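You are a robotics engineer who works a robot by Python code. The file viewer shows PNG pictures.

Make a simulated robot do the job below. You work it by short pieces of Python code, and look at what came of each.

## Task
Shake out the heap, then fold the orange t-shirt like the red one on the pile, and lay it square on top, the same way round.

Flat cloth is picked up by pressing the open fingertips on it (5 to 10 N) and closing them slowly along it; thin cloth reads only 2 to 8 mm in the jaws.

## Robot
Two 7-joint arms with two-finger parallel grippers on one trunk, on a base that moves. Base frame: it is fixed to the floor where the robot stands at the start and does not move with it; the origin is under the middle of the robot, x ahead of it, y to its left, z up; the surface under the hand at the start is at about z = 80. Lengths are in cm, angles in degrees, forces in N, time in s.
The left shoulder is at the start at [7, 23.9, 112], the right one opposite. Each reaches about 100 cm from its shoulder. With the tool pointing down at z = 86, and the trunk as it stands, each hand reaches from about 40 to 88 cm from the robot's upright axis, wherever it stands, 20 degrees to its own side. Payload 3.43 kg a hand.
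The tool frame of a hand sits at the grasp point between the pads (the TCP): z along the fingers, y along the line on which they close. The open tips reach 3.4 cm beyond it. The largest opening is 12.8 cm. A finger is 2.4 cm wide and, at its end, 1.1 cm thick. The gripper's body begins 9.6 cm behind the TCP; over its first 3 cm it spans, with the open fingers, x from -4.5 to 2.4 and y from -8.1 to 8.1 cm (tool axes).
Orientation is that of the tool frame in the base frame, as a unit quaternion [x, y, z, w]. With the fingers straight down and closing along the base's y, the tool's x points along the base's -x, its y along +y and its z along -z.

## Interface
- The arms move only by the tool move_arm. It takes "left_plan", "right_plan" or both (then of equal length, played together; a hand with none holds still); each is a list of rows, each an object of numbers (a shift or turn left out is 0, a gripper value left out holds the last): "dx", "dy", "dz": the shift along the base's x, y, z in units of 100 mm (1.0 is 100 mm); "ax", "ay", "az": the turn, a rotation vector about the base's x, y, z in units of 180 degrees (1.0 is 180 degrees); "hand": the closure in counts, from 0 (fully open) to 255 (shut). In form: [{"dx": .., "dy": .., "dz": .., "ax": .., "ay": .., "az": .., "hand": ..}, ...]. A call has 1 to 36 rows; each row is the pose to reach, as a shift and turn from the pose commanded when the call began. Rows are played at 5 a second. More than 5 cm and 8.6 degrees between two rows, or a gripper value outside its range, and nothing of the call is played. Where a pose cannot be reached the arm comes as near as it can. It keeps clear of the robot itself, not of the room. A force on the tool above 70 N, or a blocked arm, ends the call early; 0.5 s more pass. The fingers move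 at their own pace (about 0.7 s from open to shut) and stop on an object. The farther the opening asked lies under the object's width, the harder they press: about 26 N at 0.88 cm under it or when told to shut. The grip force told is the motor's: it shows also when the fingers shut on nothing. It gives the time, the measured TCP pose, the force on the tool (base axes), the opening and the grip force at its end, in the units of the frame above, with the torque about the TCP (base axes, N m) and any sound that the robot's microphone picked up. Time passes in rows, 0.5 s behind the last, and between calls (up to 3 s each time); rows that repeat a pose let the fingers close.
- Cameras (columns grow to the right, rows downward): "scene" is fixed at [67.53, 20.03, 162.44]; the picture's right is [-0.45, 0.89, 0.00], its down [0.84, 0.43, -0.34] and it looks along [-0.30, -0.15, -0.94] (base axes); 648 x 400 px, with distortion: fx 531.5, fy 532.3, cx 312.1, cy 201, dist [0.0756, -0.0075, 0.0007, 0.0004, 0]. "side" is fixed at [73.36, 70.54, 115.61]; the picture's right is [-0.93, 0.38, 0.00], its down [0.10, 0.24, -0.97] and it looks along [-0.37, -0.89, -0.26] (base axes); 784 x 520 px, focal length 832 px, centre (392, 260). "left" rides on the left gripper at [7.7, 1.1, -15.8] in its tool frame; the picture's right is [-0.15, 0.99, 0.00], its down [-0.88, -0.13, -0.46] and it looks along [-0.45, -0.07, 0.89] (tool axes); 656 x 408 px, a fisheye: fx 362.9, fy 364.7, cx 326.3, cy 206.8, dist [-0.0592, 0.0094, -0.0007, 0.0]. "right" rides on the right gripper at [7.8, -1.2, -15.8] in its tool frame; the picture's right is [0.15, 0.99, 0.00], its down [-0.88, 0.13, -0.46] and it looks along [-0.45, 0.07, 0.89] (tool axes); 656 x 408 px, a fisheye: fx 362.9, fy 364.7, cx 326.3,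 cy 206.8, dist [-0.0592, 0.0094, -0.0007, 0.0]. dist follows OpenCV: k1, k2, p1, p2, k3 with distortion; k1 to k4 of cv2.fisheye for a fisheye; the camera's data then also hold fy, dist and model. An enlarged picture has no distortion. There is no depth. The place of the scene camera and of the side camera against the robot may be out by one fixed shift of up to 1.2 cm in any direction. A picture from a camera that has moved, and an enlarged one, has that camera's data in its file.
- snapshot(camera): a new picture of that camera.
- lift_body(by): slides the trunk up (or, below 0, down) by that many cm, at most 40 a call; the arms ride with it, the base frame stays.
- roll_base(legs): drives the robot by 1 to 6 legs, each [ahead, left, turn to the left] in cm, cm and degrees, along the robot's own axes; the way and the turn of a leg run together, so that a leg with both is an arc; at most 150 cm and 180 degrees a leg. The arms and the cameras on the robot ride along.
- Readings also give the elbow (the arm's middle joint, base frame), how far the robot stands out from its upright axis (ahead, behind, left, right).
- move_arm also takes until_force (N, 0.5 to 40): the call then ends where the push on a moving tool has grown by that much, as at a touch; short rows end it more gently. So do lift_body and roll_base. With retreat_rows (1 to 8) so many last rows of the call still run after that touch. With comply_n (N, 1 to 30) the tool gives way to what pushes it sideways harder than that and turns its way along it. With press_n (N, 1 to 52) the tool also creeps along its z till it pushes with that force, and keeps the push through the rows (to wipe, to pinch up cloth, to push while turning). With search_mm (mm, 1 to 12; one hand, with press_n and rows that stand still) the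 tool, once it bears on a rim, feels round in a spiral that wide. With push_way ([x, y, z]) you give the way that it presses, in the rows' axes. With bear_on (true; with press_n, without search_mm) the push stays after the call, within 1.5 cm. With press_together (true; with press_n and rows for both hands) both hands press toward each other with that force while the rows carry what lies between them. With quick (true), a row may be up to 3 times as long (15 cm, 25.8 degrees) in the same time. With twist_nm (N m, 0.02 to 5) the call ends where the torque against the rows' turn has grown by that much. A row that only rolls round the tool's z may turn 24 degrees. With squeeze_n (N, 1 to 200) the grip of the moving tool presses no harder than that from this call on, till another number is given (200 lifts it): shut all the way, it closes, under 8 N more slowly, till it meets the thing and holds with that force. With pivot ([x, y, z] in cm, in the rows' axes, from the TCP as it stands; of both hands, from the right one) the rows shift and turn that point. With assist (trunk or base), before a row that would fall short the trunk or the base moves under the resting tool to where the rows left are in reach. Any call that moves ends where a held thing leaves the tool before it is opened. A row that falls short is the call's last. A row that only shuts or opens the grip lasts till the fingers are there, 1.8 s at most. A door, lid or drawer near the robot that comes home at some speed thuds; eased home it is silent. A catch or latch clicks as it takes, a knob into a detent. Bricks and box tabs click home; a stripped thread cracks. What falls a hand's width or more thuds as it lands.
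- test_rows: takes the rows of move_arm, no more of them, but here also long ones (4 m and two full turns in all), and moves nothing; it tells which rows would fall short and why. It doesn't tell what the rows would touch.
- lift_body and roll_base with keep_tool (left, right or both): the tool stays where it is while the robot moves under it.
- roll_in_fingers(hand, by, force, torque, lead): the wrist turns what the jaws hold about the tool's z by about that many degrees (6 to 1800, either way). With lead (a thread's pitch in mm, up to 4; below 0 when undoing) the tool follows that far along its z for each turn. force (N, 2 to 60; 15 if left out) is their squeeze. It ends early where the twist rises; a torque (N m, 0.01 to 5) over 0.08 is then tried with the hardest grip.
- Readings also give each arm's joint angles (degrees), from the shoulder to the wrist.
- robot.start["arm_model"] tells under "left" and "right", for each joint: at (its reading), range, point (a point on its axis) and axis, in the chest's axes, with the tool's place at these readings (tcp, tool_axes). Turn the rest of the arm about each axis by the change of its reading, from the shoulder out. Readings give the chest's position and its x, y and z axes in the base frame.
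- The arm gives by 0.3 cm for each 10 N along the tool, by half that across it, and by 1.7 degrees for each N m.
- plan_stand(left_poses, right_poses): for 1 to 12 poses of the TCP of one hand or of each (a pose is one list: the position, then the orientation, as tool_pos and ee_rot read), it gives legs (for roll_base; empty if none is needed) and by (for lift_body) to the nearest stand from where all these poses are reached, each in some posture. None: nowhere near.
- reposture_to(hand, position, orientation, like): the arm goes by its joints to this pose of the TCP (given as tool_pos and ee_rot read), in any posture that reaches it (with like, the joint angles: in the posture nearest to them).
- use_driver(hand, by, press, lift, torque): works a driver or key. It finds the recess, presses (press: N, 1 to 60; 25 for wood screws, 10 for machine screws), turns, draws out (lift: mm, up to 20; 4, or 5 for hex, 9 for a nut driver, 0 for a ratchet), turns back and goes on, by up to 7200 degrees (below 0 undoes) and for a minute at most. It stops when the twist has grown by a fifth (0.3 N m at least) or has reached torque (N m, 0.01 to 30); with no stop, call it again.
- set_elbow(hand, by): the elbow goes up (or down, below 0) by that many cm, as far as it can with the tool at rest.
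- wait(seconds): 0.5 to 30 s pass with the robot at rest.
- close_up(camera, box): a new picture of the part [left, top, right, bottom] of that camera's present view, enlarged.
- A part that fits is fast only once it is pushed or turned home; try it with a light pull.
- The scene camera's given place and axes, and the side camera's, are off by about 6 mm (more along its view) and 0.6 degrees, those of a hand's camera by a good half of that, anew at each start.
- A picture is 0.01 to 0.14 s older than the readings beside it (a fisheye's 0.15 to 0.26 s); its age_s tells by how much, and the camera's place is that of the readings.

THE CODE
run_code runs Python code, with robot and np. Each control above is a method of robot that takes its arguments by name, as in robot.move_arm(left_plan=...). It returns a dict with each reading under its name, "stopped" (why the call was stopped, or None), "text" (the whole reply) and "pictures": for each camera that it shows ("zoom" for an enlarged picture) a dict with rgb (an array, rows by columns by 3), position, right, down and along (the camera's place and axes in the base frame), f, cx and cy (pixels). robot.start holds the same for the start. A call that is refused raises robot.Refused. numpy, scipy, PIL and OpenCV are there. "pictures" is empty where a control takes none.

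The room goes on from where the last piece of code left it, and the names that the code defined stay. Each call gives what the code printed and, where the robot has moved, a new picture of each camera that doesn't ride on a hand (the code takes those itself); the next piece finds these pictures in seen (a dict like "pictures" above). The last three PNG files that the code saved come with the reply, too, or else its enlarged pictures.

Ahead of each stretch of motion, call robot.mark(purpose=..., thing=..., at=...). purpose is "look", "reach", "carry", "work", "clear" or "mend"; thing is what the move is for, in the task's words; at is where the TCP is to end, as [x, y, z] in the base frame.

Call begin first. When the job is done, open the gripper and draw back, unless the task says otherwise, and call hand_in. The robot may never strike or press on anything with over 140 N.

Request:
begin()

```text
The code runs in /workdir/runs/start0.
time_s: 0.0
left_tool_pos: [52.83, 33.56, 104.37]
left_ee_rot: [0.0, 1.0, -0.001, -0.001]
left_force: [0.0, 0.0, 0.0]
left_ft_torque: [0.0, 0.0, 0.0]
left_opening: 12.81
left_gripper_force: 0.0
left_joint angles: [114.8, 57.8, -96.8, 111.3, -72.6, 98.4, -126.0]
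left_elbow: [30.4, 58.5, 122.3]
right_tool_pos: [51.18, -10.37, 108.6]
right_ee_rot: [-0.001, 1.0, -0.001, -0.001]
right_force: [0.0, 0.0, 0.0]
right_ft_torque: [0.0, 0.0, 0.0]
right_opening: 12.81
right_gripper_force: 0.1
right_joint angles: [112.8, 30.4, -87.0, 109.4, -66.6, 96.8, -99.1]
right_elbow: [42.5, -42.8, 127.1]
trunk travel left (down, up): [-60.0, 34.0]
robot x, y, heading: [0.05, 0.16, 0.1]
stands out: [58.0, 30.0, 66.0, 50.0]
chest position: [0.44, 0.1, 111.93]
chest axes: [[1.0, 0.0, -0.0039], [0.0, 1.0, -0.0009], [0.0039, 0.0009, 1.0]]
at 0 s; pictures: scene, side
```

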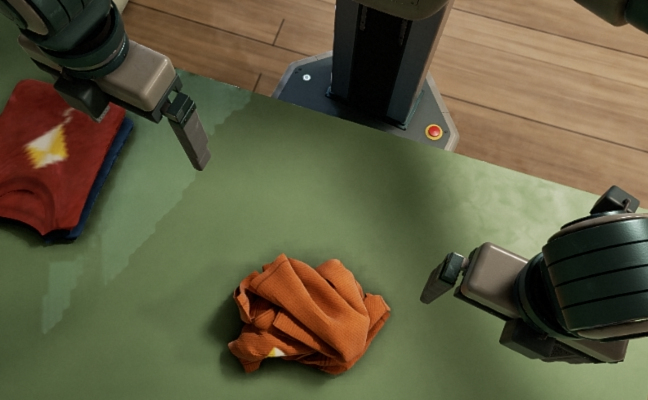

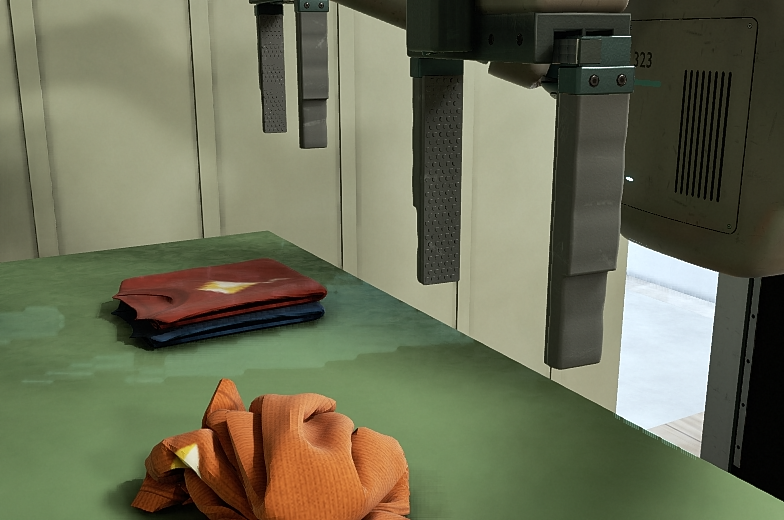

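```python
import json, cv2
from PIL import Image
print(robot.start.keys())
for k,v in robot.start.items():
    if k not in('pictures','text'): print(k,v)
P={}
for c in ['scene','side','left','right']:
    r=robot.snapshot(camera=c)
    p=r['pictures'][c]; P[c]=p
    print(c,{k:v for k,v in p.items() if k!='rgb'})
def save(p,name,s=2):
    im=Image.fromarray(p['rgb'] if isinstance(p,dict) else p)
    im=im.resize((int(im.width*s),int(im.height*s)),Image.LANCZOS); im.save(name)
save(P['left'],'l.png');save(P['right'],'r.png');save(P['scene'],'s.png')
```

```text
dict_keys(['stopped', 'text', 'time_s', 'left_tool_pos', 'left_ee_rot', 'left_force', 'left_ft_torque', 'left_opening', 'left_gripper_force', 'left_joint angles', 'left_elbow', 'right_tool_pos', 'right_ee_rot', 'right_force', 'right_ft_torque', 'right_opening', 'right_gripper_force', 'right_joint angles', 'right_elbow', 'trunk travel left (down, up)', 'robot x, y, heading', 'stands out', 'chest position', 'chest axes', 'pictures', 'arm_model'])
stopped None
time_s 0.0
left_tool_pos [52.83, 33.56, 104.37]
left_ee_rot [0.0, 1.0, -0.001, -0.001]
left_force [0.0, 0.0, 0.0]
left_ft_torque [0.0, 0.0, 0.0]
left_opening 12.81
left_gripper_force 0.0
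left_joint angles [114.8, 57.8, -96.8, 111.3, -72.6, 98.4, -126.0]
left_elbow [30.4, 58.5, 122.3]
right_tool_pos [51.18, -10.37, 108.6]
right_ee_rot [-0.001, 1.0, -0.001, -0.001]
right_force [0.0, 0.0, 0.0]
right_ft_torque [0.0, 0.0, 0.0]
right_opening 12.81
right_gripper_force 0.1
right_joint angles [112.8, 30.4, -87.0, 109.4, -66.6, 96.8, -99.1]
right_elbow [42.5, -42.8, 127.1]
trunk travel left (down, up) [-60.0, 34.0]
robot x, y, heading [0.05, 0.16, 0.1]
stands out [58.0, 30.0, 66.0, 50.0]
chest position [0.44, 0.1, 111.93]
chest axes [[1.0, 0.0, -0.0039], [0.0, 1.0, -0.0009], [0.0039, 0.0009, 1.0]]
arm_model {'left': {'at': [114.81, 57.79, -96.84, 111.3, -72.6, 98.35, -125.98], 'range': [[-66.0, 170.0], [-23.0, 147.0], [-147.0, 147.0], [2.0, 144.0], [-164.0, 164.0], [-115.0, 115.0], [-172.0, 172.0]], 'point': [[6.56, 16.23, 0.08], [6.56, 23.85, 0.08], [12.77, 34.72, 2.99], [29.9, 58.36, 10.58], [38.59, 51.68, 13.15], [51.88, 33.36, 16.54], [51.91, 33.36, 11.04]], 'axis': [[0.0, -1.0, -0.0009], [-0.4231, -0.0008, 0.9061], [-0.4829, -0.8459, -0.2262], [0.3287, 0.0643, -0.9422], [-0.5807, 0.8005, -0.1479], [0.809, 0.5878, 0.005], [-0.0056, -0.0007, 1.0]], 'slides': [False, False, False, False, False, False, False], 'tcp': [52.01, 33.38, -7.06], 'tool_axes': [[-1.0, -0.0004, -0.0056], [-0.0004, 1.0, 0.0007], [0.0056, 0.0007, -1.0]]}, 'right': {'at': [112.84, 30.44, -86.99, 109.43, -66.6, 96.84, -99.15], 'range': [[-66.0, 170.0], [-23.0, 147.0], [-147.0, 147.0], [2.0, 144.0], [-164.0, 164.0], [-115.0, 115.0], [-172.0, 172.0]], 'point': [[6.56, -16.43, 0.05], [6.56, -24.04, 0.04], [16.76, -30.56, 4.38], [42.0, -42.95, 15.3], [46.6, -33.02, 17.91], [50.17, -10.58, 20.68], [50.2, -10.57, 15.18]], 'axis': [[0.0, -1.0, -0.0009], [0.3918, 0.0008, -0.9201], [0.7932, -0.507, 0.3373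], [-0.4157, -0.046, 0.9083], [0.1559, 0.9803, 0.121], [-0.9874, 0.1578, -0.0066], [0.0068, 0.0008, -1.0]], 'slides': [False, False, False, False, False, False, False], 'tcp': [50.33, -10.56, -2.92], 'tool_axes': [[-1.0, -0.0012, -0.0068], [-0.0012, 1.0, 0.0008], [0.0068, 0.0008, -1.0]]}}
scene {'position': array([ 67.53,  20.03, 162.44]), 'right': array([-0.4529,  0.8916,  0.    ]), 'down': array([ 0.8382,  0.4258, -0.3406]), 'along': array([-0.3037, -0.1543, -0.9402]), 'f': 531.5, 'cx': 312.1, 'cy': 201.0, 'fy': 532.3, 'dist': array([ 0.0756, -0.0075,  0.0007,  0.0004,  0.    ]), 'model': 'radial', 'age_s': 0.078}
side {'position': array([ 73.36,  70.54, 115.61]), 'right': array([-0.9257,  0.3783,  0.    ]), 'down': array([ 0.0969,  0.2371, -0.9666]), 'along': array([-0.3657, -0.8948, -0.2561]), 'f': 832.5, 'cx': 392.0, 'cy': 260.0, 'age_s': 0.12}
left {'position': array([ 45.16,  34.9 , 120.21]), 'right': array([ 1.446e-01,  9.895e-01, -7.000e-04]), 'down': array([ 0.8818, -0.1285,  0.4538]), 'along': array([ 0.449 , -0.0662, -0.8911]), 'f': 362.9, 'cx': 326.3, 'cy': 206.8, 'fy': 364.7, 'dist': array([-0.0592,  0.0094, -0.0007,  0.    ]), 'model': 'fisheye', 'age_s': 0.223}
right {'position': array([ 43.49, -11.5 , 124.42]), 'right': array([-1.491e-01,  9.888e-01, -2.000e-04]), 'down': array([0.8806, 0.1328, 0.4547]), 'along': array([ 0.4497,  0.0676, -0.8906]), 'f': 362.9, 'cx': 326.3, 'cy': 206.8, 'fy': 364.7, 'dist': array([-0.0592,  0.0094, -0.0007,  0.    ]), 'model': 'fisheye', 'age_s': 0.193}
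at 0 s; pictures: l.png, r.png, s.png
```

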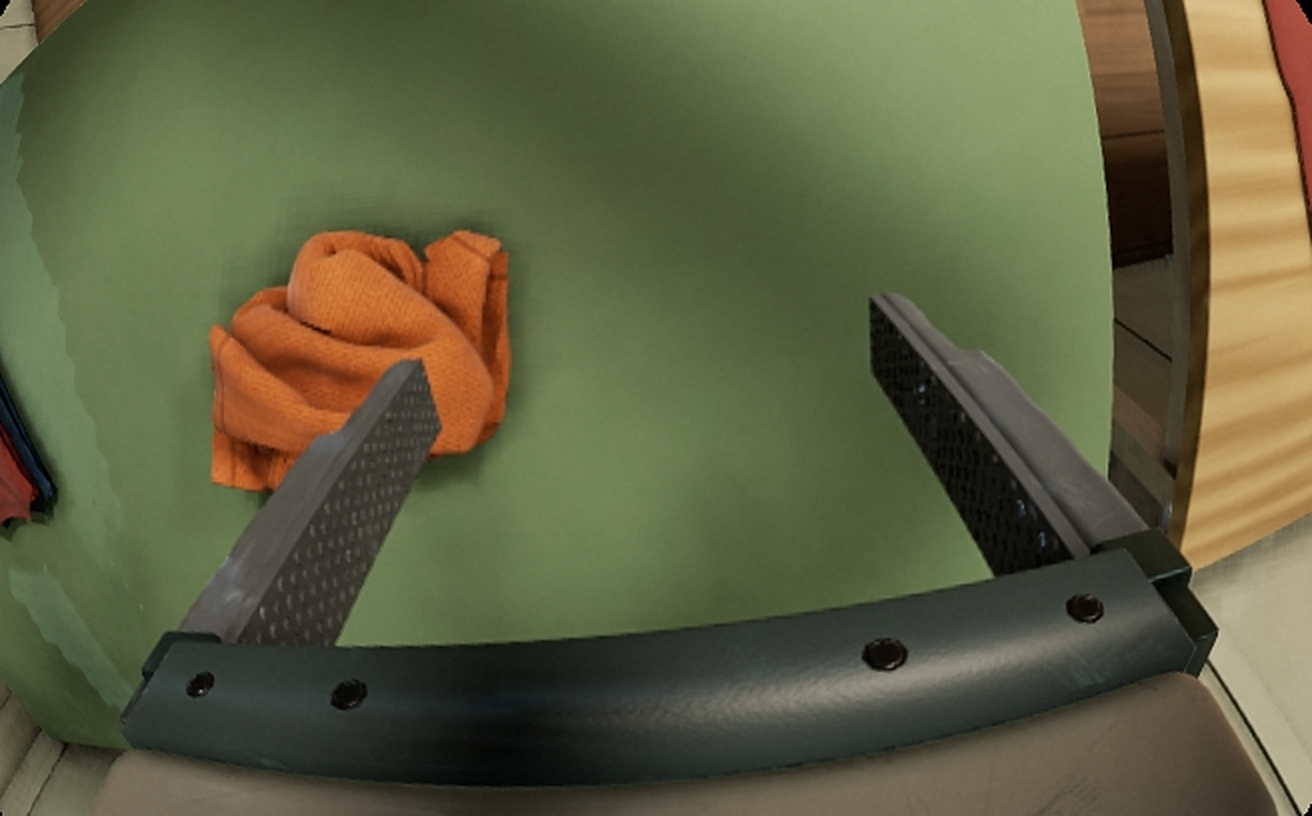

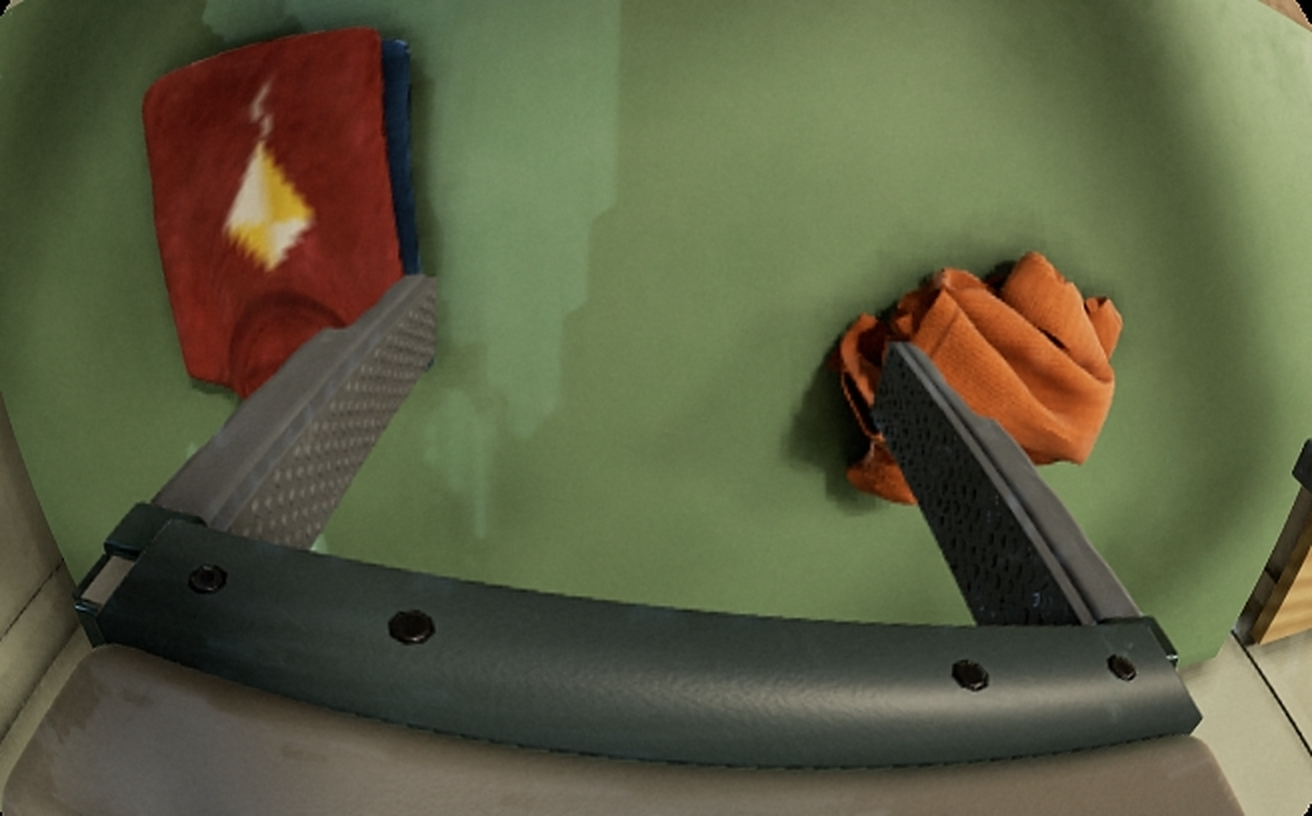

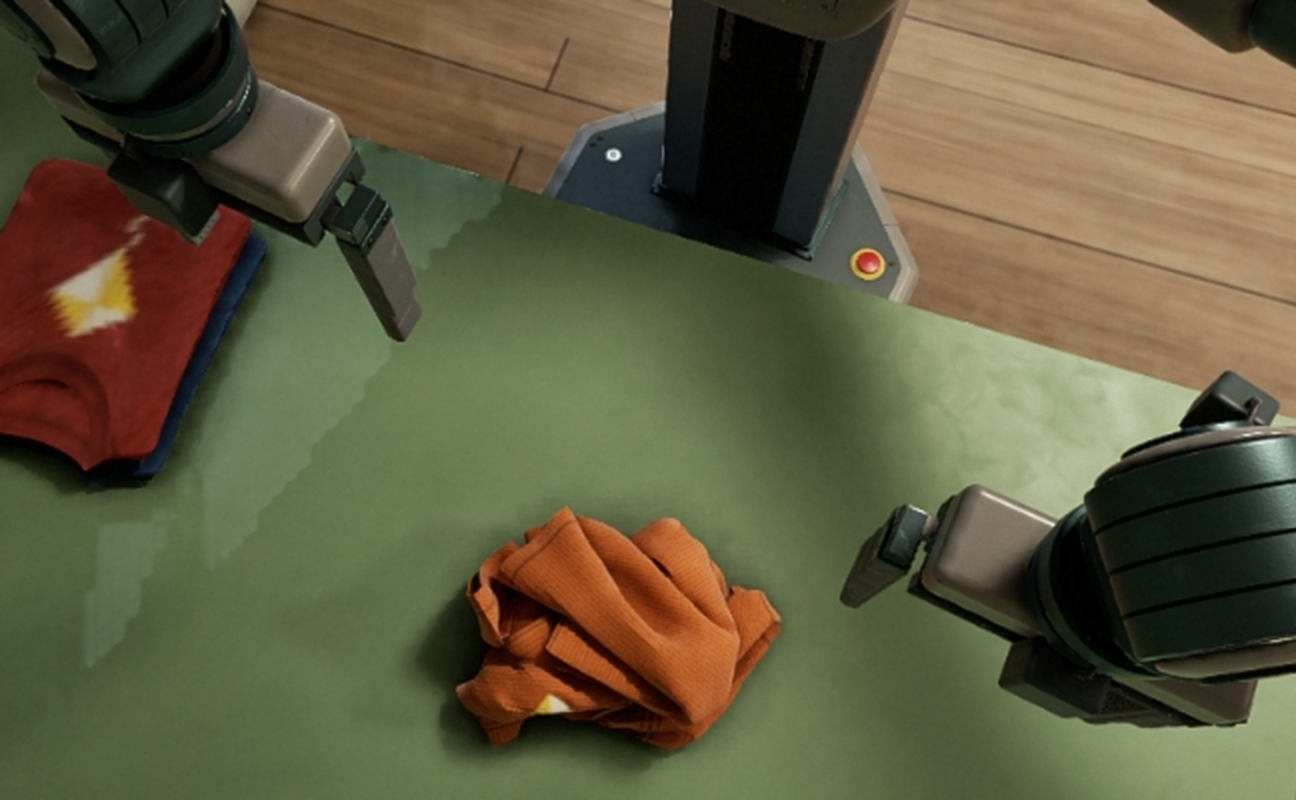

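```python
from scipy.spatial.transform import Rotation as Rot
from PIL import ImageDraw
def proj(p,X):
    X=np.asarray(X,float); d=X-np.asarray(p['position'])
    x=d@np.asarray(p['right']); y=d@np.asarray(p['down']); z=d@np.asarray(p['along'])
    m=p.get('model'); fy=p.get('fy',p['f'])
    if m=='fisheye':
        r=np.hypot(x,y); th=np.arctan2(r,z); k=p['dist']
        td=th*(1+k[0]*th**2+k[1]*th**4+k[2]*th**6+k[3]*th**8)
        s=td/np.maximum(r,1e-9); u=x*s; v=y*s
    else:
        zz=np.where(z>1e-3,z,1e-3); u=x/zz; v=y/zz
        if m=='radial':
            k1,k2,p1,p2,k3=p['dist']; r2=np.minimum(u*u+v*v,4); c=1+k1*r2+k2*r2**2+k3*r2**3
            u,v=u*c+2*p1*u*v+p2*(r2+2*u*u), v*c+p1*(r2+2*v*v)+2*p2*u*v
    return np.stack([p['cx']+p['f']*u,p['cy']+fy*v],-1)
def ray(p,u,v):
    m=p.get('model'); fy=p.get('fy',p['f'])
    K=np.array([[p['f'],0,p['cx']],[0,fy,p['cy']],[0,0,1.]])
    pt=np.array([[[u,v]]],float)
    if m=='fisheye': a,b=cv2.fisheye.undistortPoints(pt,K,np.asarray(p['dist'],float))[0,0]
    elif m=='radial': a,b=cv2.undistortPoints(pt,K,np.asarray(p['dist'],float))[0,0]
    else: a,b=(u-p['cx'])/p['f'],(v-p['cy'])/fy
    d=a*np.asarray(p['right'])+b*np.asarray(p['down'])+np.asarray(p['along'])
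    return np.asarray(p['position'],float),d/np.linalg.norm(d)
def onz(p,u,v,z=80):
    o,d=ray(p,u,v); return o+d*(z-o[2])/d[2]
def tri(*obs):
    A=np.zeros((3,3));b=np.zeros(3);R=[]
    for p,u,v in obs:
        o,d=ray(p,u,v);M=np.eye(3)-np.outer(d,d);A+=M;b+=M@o;R.append((o,M))
    X=np.linalg.solve(A,b)
    return X.round(2),[round(float(np.linalg.norm(M@(X-o))),2) for o,M in R]
def top(p,name=None,xr=(15,105),yr=(-60,70),z=80,s=9,grid=10,marks=()):
    # picture: up = +x, left = +y (robot's view)
    xs=xr[1]-np.arange(int((xr[1]-xr[0])*s))/s; ys=yr[1]-np.arange(int((yr[1]-yr[0])*s))/s
    Y,X=np.meshgrid(ys,xs); W=np.stack([X,Y,np.full_like(X,z)],-1)
    uv=proj(p,W).astype(np.float32)
    im=cv2.remap(p['rgb'],uv[...,0],uv[...,1],cv2.INTER_CUBIC)
    if name is None: return im
    I=Image.fromarray(im);D=ImageDraw.Draw(I,'RGBA')
    for x in range(int(np.ceil(xr[0]/grid)*grid),int(xr[1])+1,grid):
        D.line([(0,(xr[1]-x)*s),(I.width,(xr[1]-x)*s)],fill=(255,255,255,70));D.text((2,(xr[1]-x)*s),f'x{x}',fill=(255,255,0,255))
    for y in range(int(np.ceil(yr[0]/grid)*grid),int(yr[1])+1,grid):
        D.line([((yr[1]-y)*s,0),((yr[1]-y)*s,I.height)],fill=(255,255,255,70));D.text(((yr[1]-y)*s+2,2),f'y{y}',fill=(255,255,0,255))
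    for m in marks:
        c=((yr[1]-m[1])*s,(xr[1]-m[0])*s);D.ellipse([c[0]-4,c[1]-4,c[0]+4,c[1]+4],outline=(0,255,255,255),width=2)
    I.save(name);return im
top(P['scene'],'a.png',xr=(10,115),yr=(-70,80),s=8);top(P['right'],'b.png',xr=(10,115),yr=(-70,80),s=8);top(P['left'],'c.png',xr=(10,115),yr=(-70,80),s=8)
```

```text
at 0 s; pictures: a.png, b.png, c.png
```

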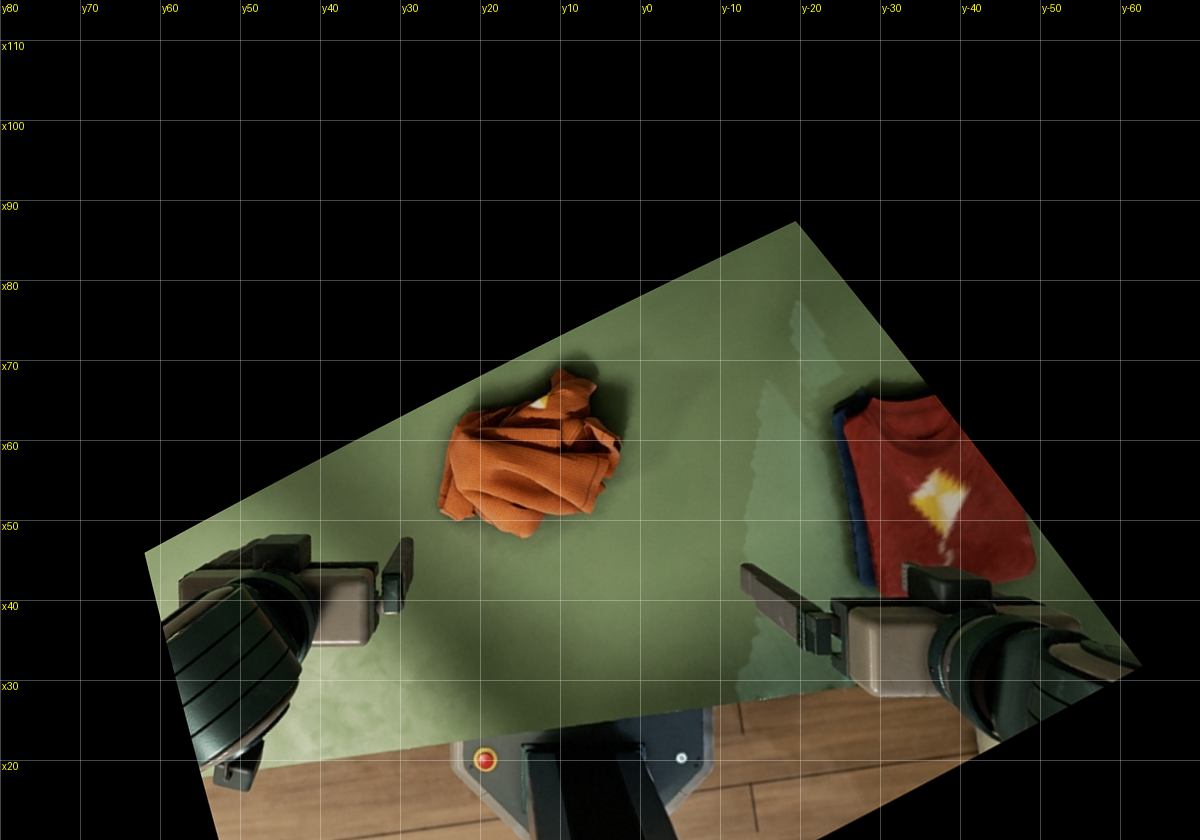

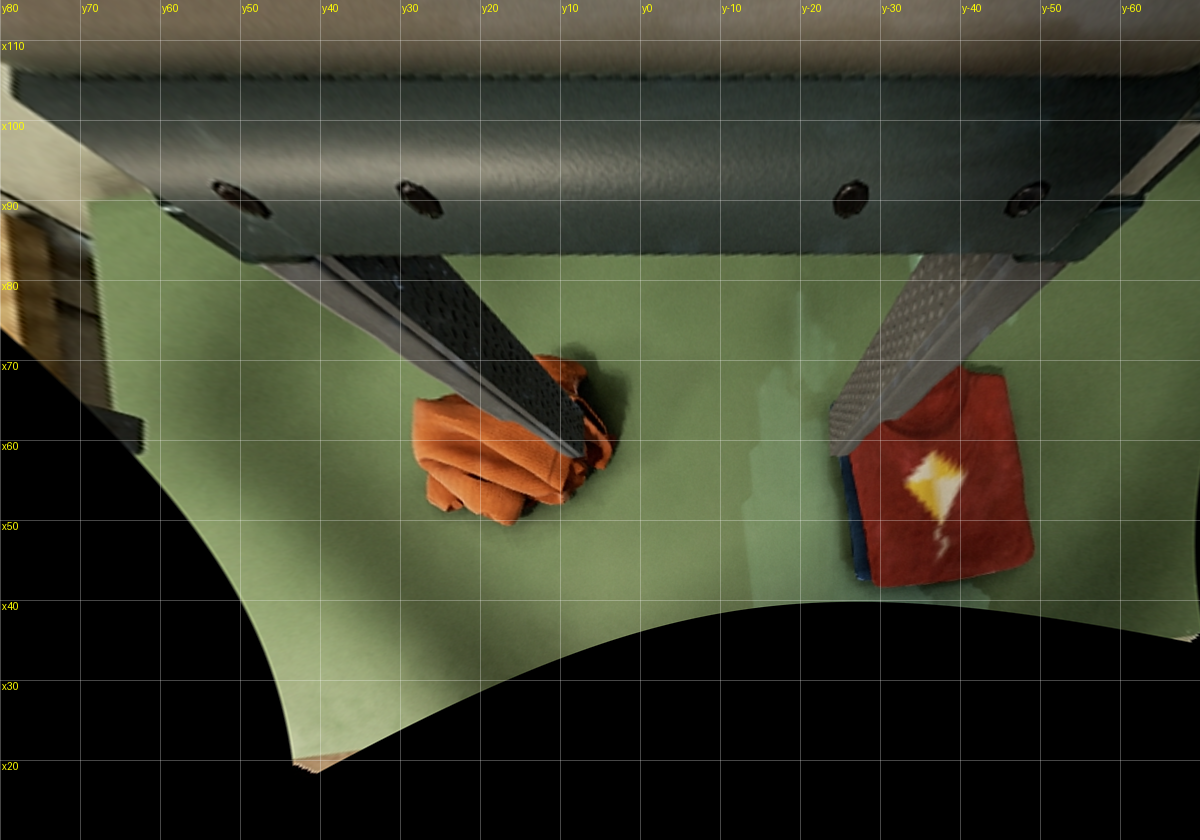

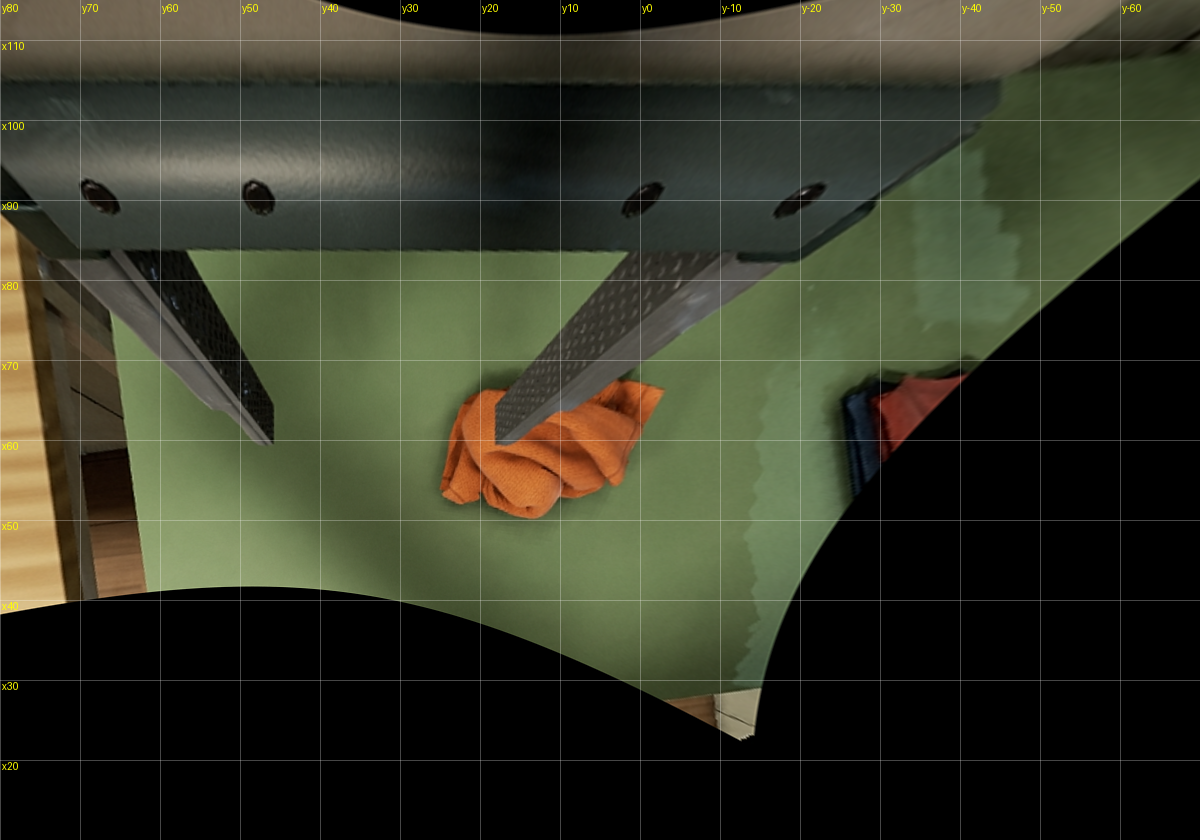

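```python
def cu(cam,box,name=None):
    r=robot.close_up(camera=cam,box=list(box)); p=r['pictures']['zoom']
    if name: Image.fromarray(p['rgb']).save(name)
    return p
z1=cu('side',[95,235,345,365],'a.png'); z2=cu('right',[50,0,250,215],'b.png'); z3=cu('scene',[0,65,160,260],'c.png')
print(z1['rgb'].shape,z2['rgb'].shape,z3['rgb'].shape)
```

```text
(520, 784, 3) (656, 656, 3) (398, 648, 3)
at 0 s; pictures: a.png, b.png, c.png
```

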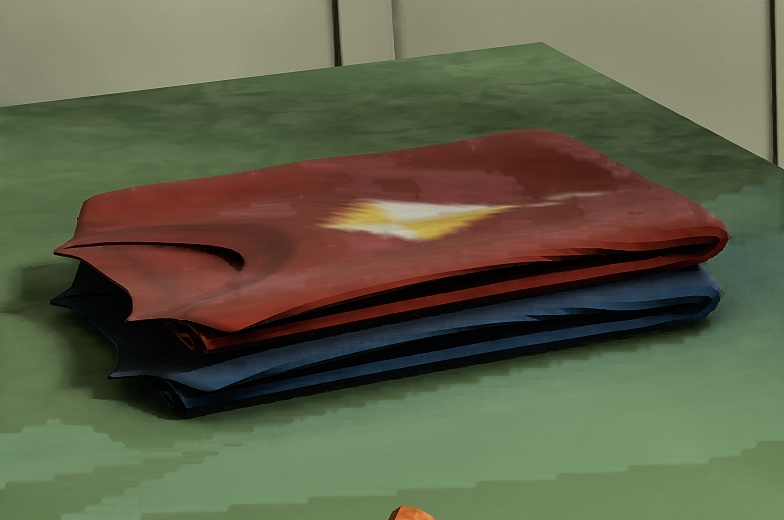

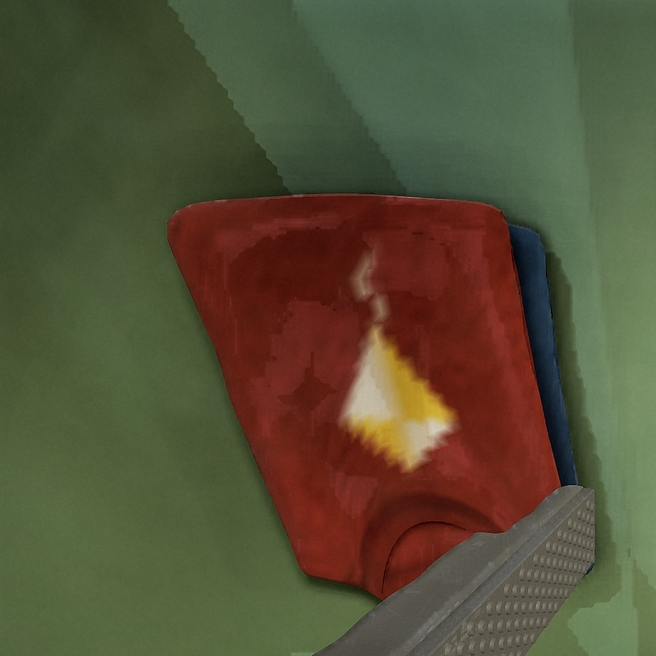

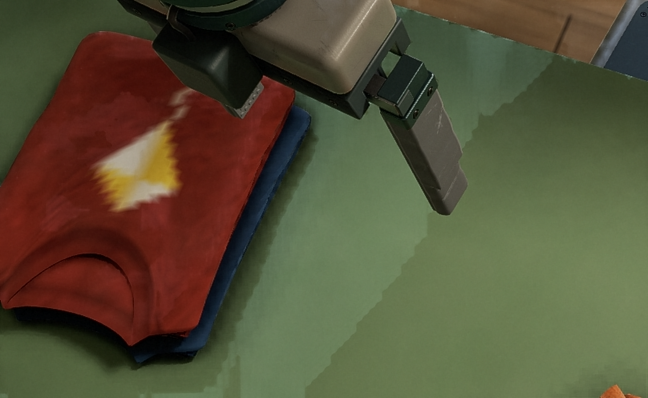

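```python
z4=cu('side',[100,270,220,355],'a.png'); z5=cu('side',[220,255,340,340],'b.png'); z6=cu('scene',[215,240,405,390],'c.png')
```

```text
at 0 s; pictures: a.png, b.png, c.png
```

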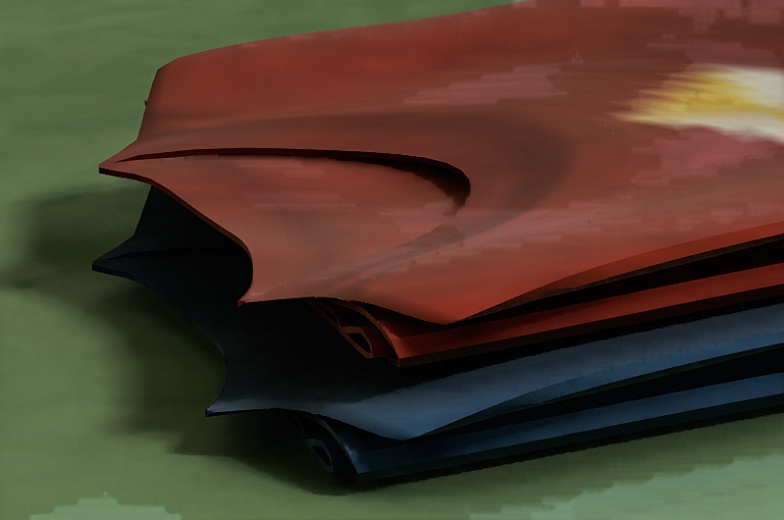

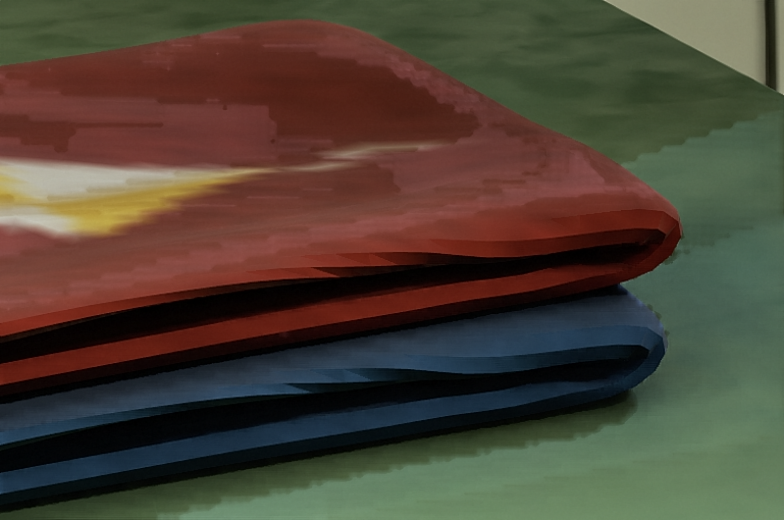

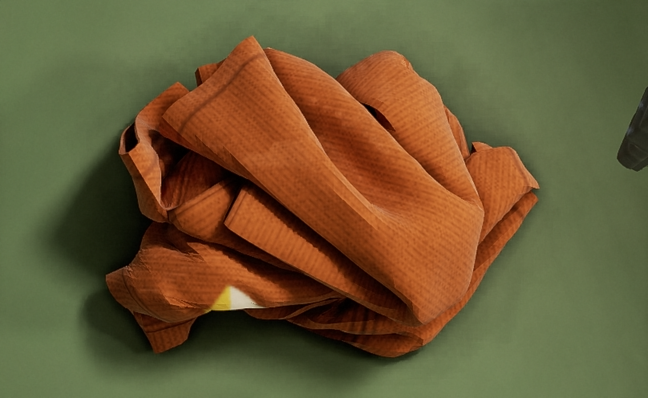

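```python
z7=cu('side',[120,350,430,520],'a.png'); z8=cu('left',[90,95,270,265],'b.png'); z9=cu('right',[400,110,575,265],'c.png')
```

```text
at 0 s; pictures: a.png, b.png, c.png
```

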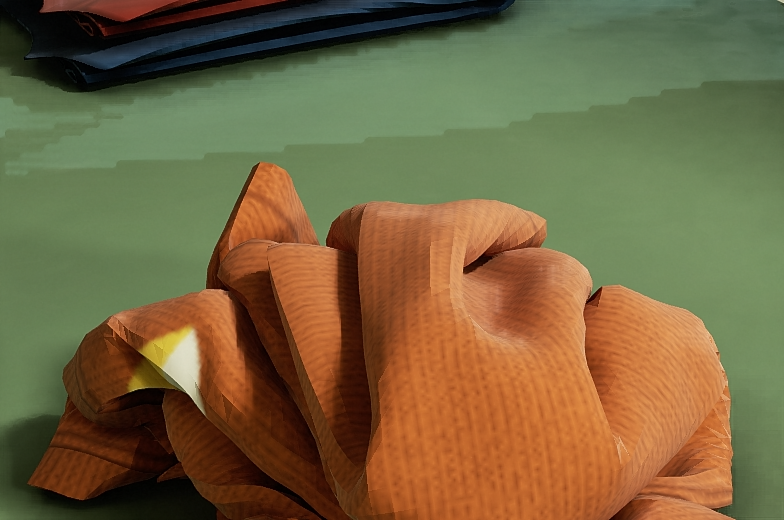

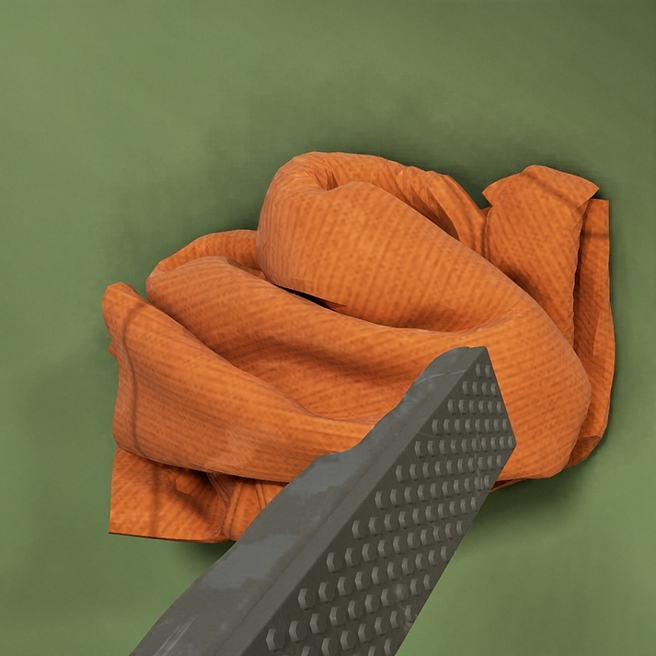

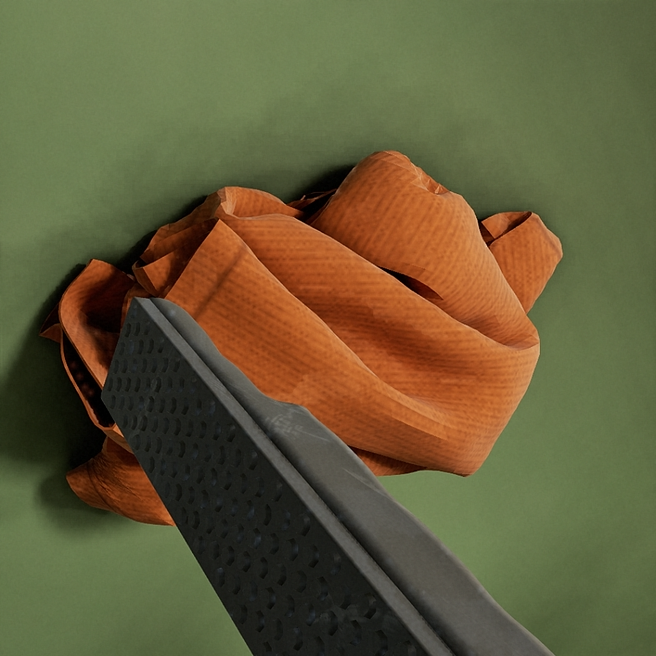

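```python
print('collar near',tri((z4,240,303),(z3,130,345)))
print('collar far',tri((z4,100,167),(z2,382,600),(z3,3,306)))
print('shoulder near',tri((z4,455,323),(z3,188,333)))
print('shoulder far',tri((z4,160,68),(z2,303,575)))
print('kite tip',tri((z1,510,207),(z2,376,327),(z3,168,122)))
a=cu('scene',[222,245,330,315],'a.png'); b=cu('scene',[222,300,330,380],'b.png'); c=cu('scene',[310,270,405,380],'c.png')
```

```text
collar near (array([ 65.79, -26.81,  83.76]), [0.41, 0.41])
collar far (array([ 67.56, -37.53,  83.51]), [0.43, 0.1, 0.36])
shoulder near (array([ 62.64, -23.31,  84.03]), [0.02, 0.02])
shoulder far (array([ 66.15, -42.45,  84.13]), [0.2, 0.2])
kite tip (array([ 49.14, -35.14,  84.07]), [0.43, 0.14, 0.29])
at 0 s; pictures: a.png, b.png, c.png
```

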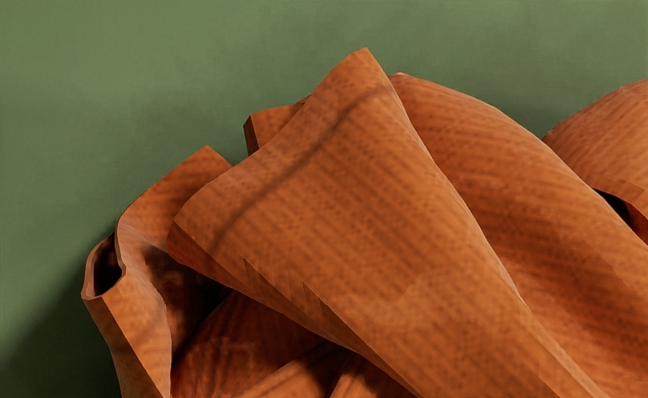

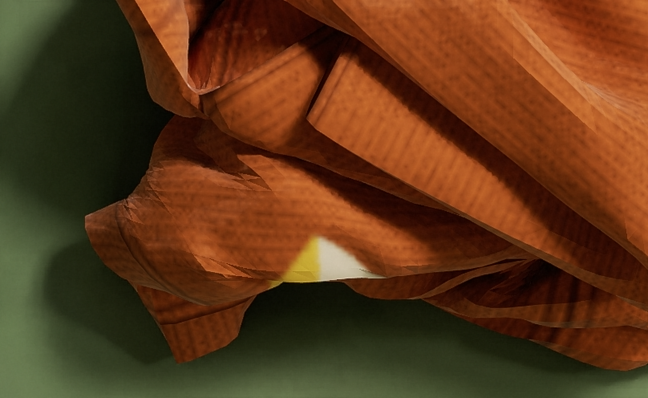

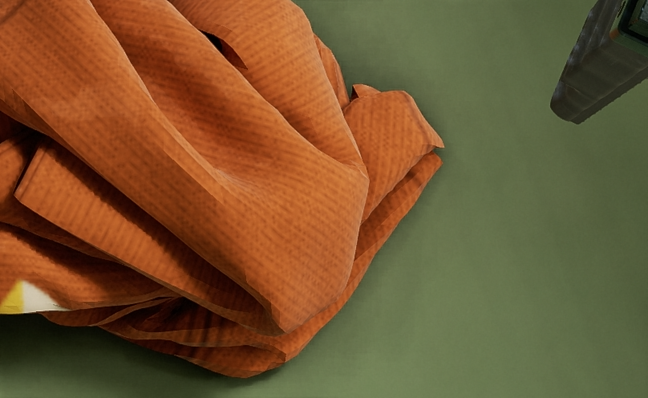

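```python
print('flap corner',tri((a,365,48),(z9,220,220),(z8,120,283)), tri((a,365,48),(z9,220,220),(z8,120,283),(z7,545,220)))
print('flap other',tri((a,172,222),(z8,113,440)))
print('upright corner',tri((a,85,298),(z8,110,535)),tri((a,85,298),(z7,260,163)))
print('left corner',tri((c,445,146),(z8,598,188)),tri((c,442,160),(z8,608,200)))
d=cu('right',[410,135,500,215],'a.png'); e=cu('left',[95,135,185,255],'b.png'); f=cu('side',[195,365,345,465],'c.png')
```

```text
flap corner (array([52.56,  7.51, 85.55]), [0.58, 0.15, 0.67]) (array([52.63,  7.48, 85.5 ]), [0.65, 0.16, 0.62, 0.2])
flap other (array([58.61,  5.51, 86.93]), [0.25, 0.25])
upright corner (array([61.55,  5.06, 88.91]), [0.44, 0.44]) (array([61.47,  4.5 , 87.86]), [0.35, 0.35])
left corner (array([52.33, 25.42, 83.8 ]), [0.52, 0.52]) (array([52.86, 25.59, 83.56]), [0.56, 0.56])
at 0 s; pictures: a.png, b.png, c.png
```

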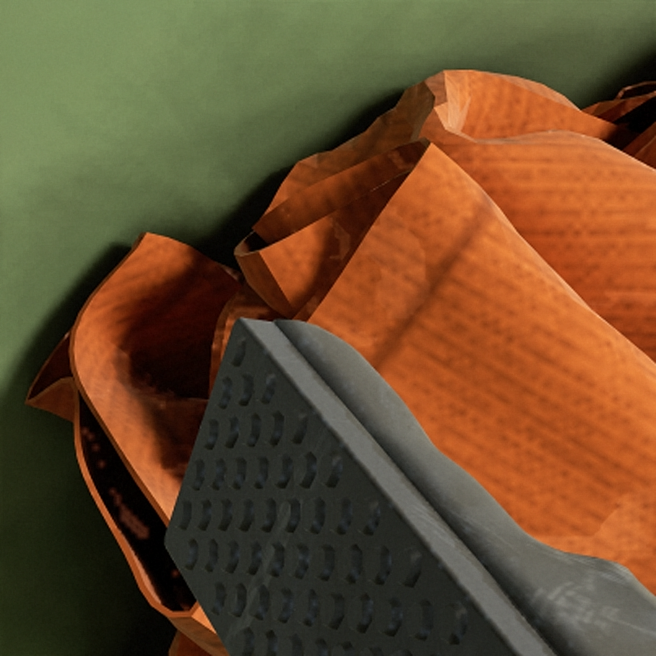

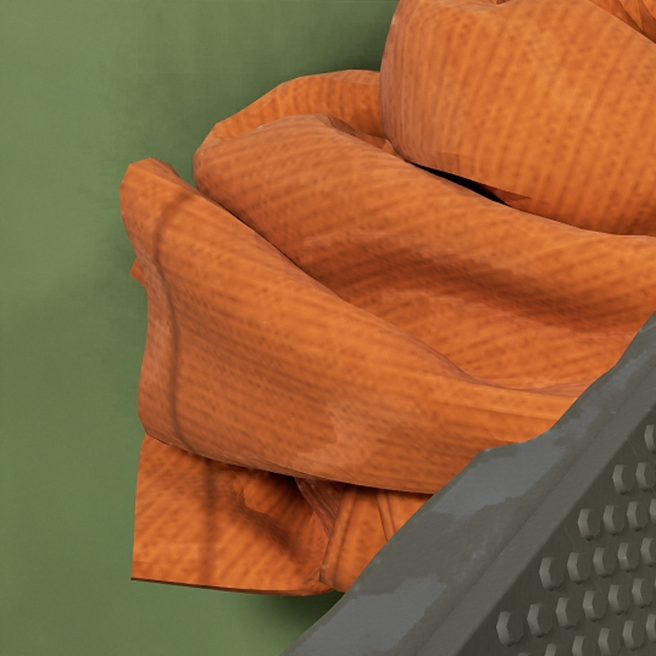

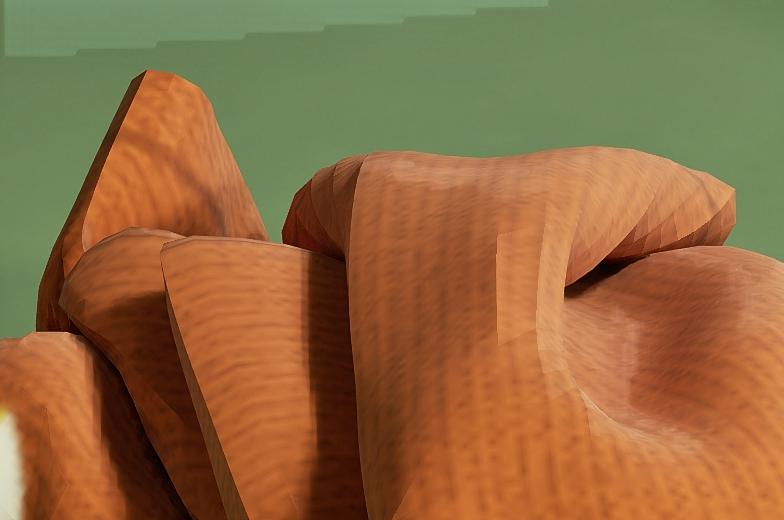

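```python
from scipy.interpolate import PchipInterpolator, CubicHermiteSpline
R0=Rot.from_quat([0,1,0,0])
def ori(yaw=0,tilt=0,tdir=0):
    # fingers down, turned by yaw about z; then the fingers lean by tilt toward compass direction tdir (0=+x, 90=+y)
    a=np.radians(tdir); ax=np.array([np.sin(a),-np.cos(a),0])
    return Rot.from_rotvec(ax*np.radians(tilt))*Rot.from_euler('z',yaw,degrees=True)*R0
def cnt(w): return float(np.clip(255*(1-w/12.8),0,255))
S={'last':robot.start}; GR={'left':0.,'right':0.}
def pose(h): r=S['last']; return np.array(r[h+'_tool_pos'],float),Rot.from_quat(r[h+'_ee_rot'])
def tip(h): p,R=pose(h); return p+R.apply([0,0,3.4])
def tcp_for(tp,R): return np.asarray(tp,float)-R.apply([0,0,3.4])
def rows_for(h,keys,k=1.0,lin=False):
    # keys: (row, tip position or None, Rot or None, opening cm or None); paths are laid for the fingertips
    p0,Rs=pose(h); T=[0];X=[np.r_[tip(h),0,0,0,GR[h]]]
    for t,p,R,w in keys:
        x=X[-1].copy()
        if p is not None: x[:3]=p
        if R is not None:
            v=(R*Rs.inv()).as_rotvec(); n=np.linalg.norm(v)
            if n>1e-6:
                v2=v*(n-2*np.pi)/n
                if np.linalg.norm(v2-x[3:6])<np.linalg.norm(v-x[3:6]): v=v2
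            x[3:6]=v
        if w is not None: x[6]=cnt(w)
        T.append(t*k);X.append(x)
    T=np.array(T);X=np.array(X); N=int(np.ceil(T[-1]-1e-6)); ts=np.arange(1,N+1)*T[-1]/N
    if lin: Y=np.stack([np.interp(ts,T,X[:,i]) for i in range(7)],1)
    else:
        D=PchipInterpolator(T,X).derivative()(T); m=(X[1]-X[0])/(T[1]-T[0]); D[0]=0.4*m; D[-1]=0.2*(X[-1]-X[-2])/(T[-1]-T[-2])
        Y=CubicHermiteSpline(T,X,D)(ts)
    rows=[]
    for y in Y:
        R=Rot.from_rotvec(y[3:6])*Rs; d=(tcp_for(y[:3],R)-p0)/10; a=y[3:6]/np.pi
        rows.append(dict(dx=float(d[0]),dy=float(d[1]),dz=float(d[2]),ax=float(a[0]),ay=float(a[1]),az=float(a[2]),hand=int(round(np.clip(y[6],0,255)))))
    return rows
def steps(rows):
    P_=np.array([[0,0,0]]+[[r['dx'],r['dy'],r['dz']] for r in rows])*10
    Rr=Rot.from_rotvec(np.array([[0,0,0]]+[[r['ax'],r['ay'],r['az']] for r in rows])*np.pi)
    return np.linalg.norm(np.diff(P_,axis=0),axis=1).max(),np.degrees((Rr[1:]*Rr[:-1].inv()).magnitude()).max()
def build(L=None,R=None,quick=False,lin=False):
    k=1.0; lim=(14.8,25.5) if quick else (4.9,8.5)
    while True:
        pl={}
        if L: pl['left_plan']=rows_for('left',L,k,lin)
        if R: pl['right_plan']=rows_for('right',R,k,lin)
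        if all(steps(v)[0]<=lim[0] and steps(v)[1]<=lim[1] for v in pl.values()): break
        k*=1.04
    n=max(len(v) for v in pl.values())
    for v in pl.values():
        while len(v)<n: v.append(dict(v[-1]))
    return pl
def show(r):
    print('t',r['time_s'],'stopped:',r['stopped'])
    for h in('left','right'):
        print(' ',h,'tip',tip(h).round(1),'F',r[h+'_force'],'open',r[h+'_opening'],'grip',r[h+'_gripper_force'],'J',r[h+'_joint angles'],'elb',r[h+'_elbow'])
    ex=[l for l in r['text'].split('\n') if not l.startswith(('left_','right_','time_s','chest','stands','trunk tr','robot x'))]
    if ex: print('  ',ex)
def go(L=None,R=None,quick=False,lin=False,test=False,quiet=False,**kw):
    pl=build(L,R,quick,lin); n=len(list(pl.values())[0])
    if test:
        if n>36: pl={k:[v[i] for i in np.linspace(0,n-1,36).round().astype(int)] for k,v in pl.items()}
        t=robot.test_rows(**pl); print(n,'rows:',t['text']); return t
    assert n<=36,n
    if quick: kw['quick']=True
    r=robot.move_arm(**pl,**kw); S['last']=r
    for k_,v in pl.items(): GR[k_[:-5]]=v[-1]['hand']
    if not quiet: show(r)
    return r
def snap(c): return robot.snapshot(camera=c)['pictures'][c]
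Rg=ori(-105)
go(R=[(12,[55.6,8.0,95],Rg,9),(17,[55.6,8.2,84.4],Rg,9)],test=True)
go(R=[(12,[55.6,8.0,95],Rg,9),(17,[55.6,8.2,84.4],Rg,9),(35,[55,0,138],Rg,9)],test=True)
go(R=[(12,[55.6,8.0,95],Rg,9),(17,[55.6,8.2,84.4],Rg,9),(35,[55,0,138],ori(-105,70,60),9)],test=True)
```

```text
25 rows: every row is in reach
52 rows: every row is in reach
52 rows: every row is in reach
at 0 s; pictures: scene, side
```

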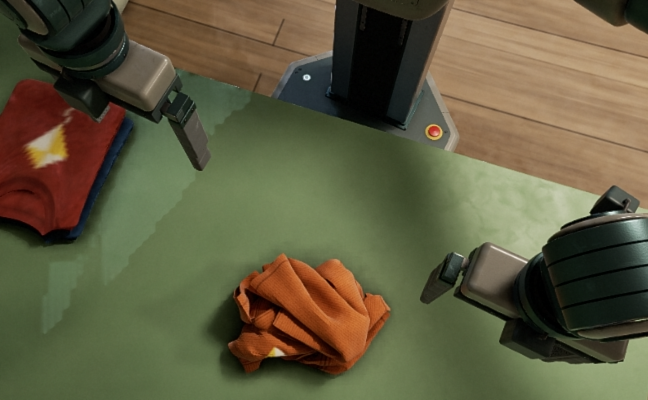

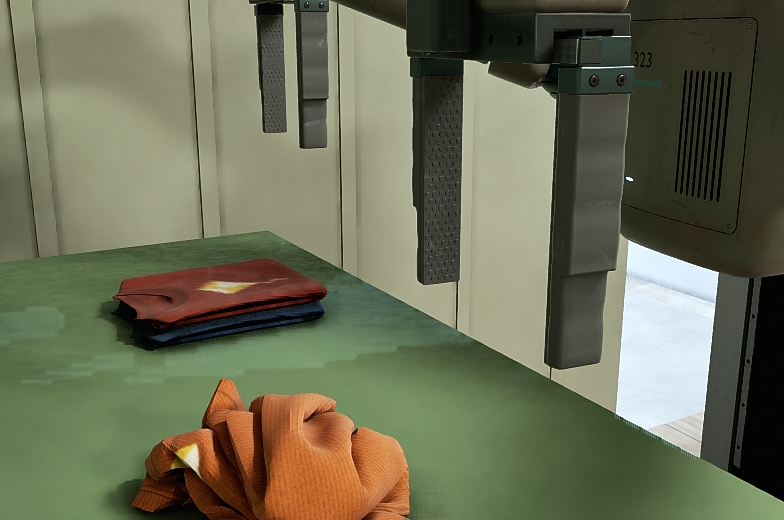

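```python
robot.mark(purpose='reach',thing='orange t-shirt (hem on top of the heap)',at=[55.6,8.2,87.8])
go(R=[(15,[55.6,8.0,92],Rg,9)])
p=snap('right'); save(p,'a.png'); q=cu('right',[200,80,460,320],'b.png')
```

```text
t 4.6 stopped: None
  left tip [ 52.8  33.5 101. ] F [0.4, 0.3, 0.8] open 12.81 grip 0.1 J [114.7, 57.7, -96.8, 111.4, -72.6, 98.3, -125.8] elb [30.4, 58.4, 122.4]
  right tip [55.5  7.8 92.1] F [-0.3, -0.1, 0.2] open 9.1 grip 0.0 J [110.2, 5.0, -105.2, 92.7, -70.5, 76.7, 7.6] elb [47.6, -24.5, 126.1]
   ["right joints allow a turn about the tool's z of: [200.0, -180.0]"]
at 5 s; pictures: scene, side, a.png, b.png
```

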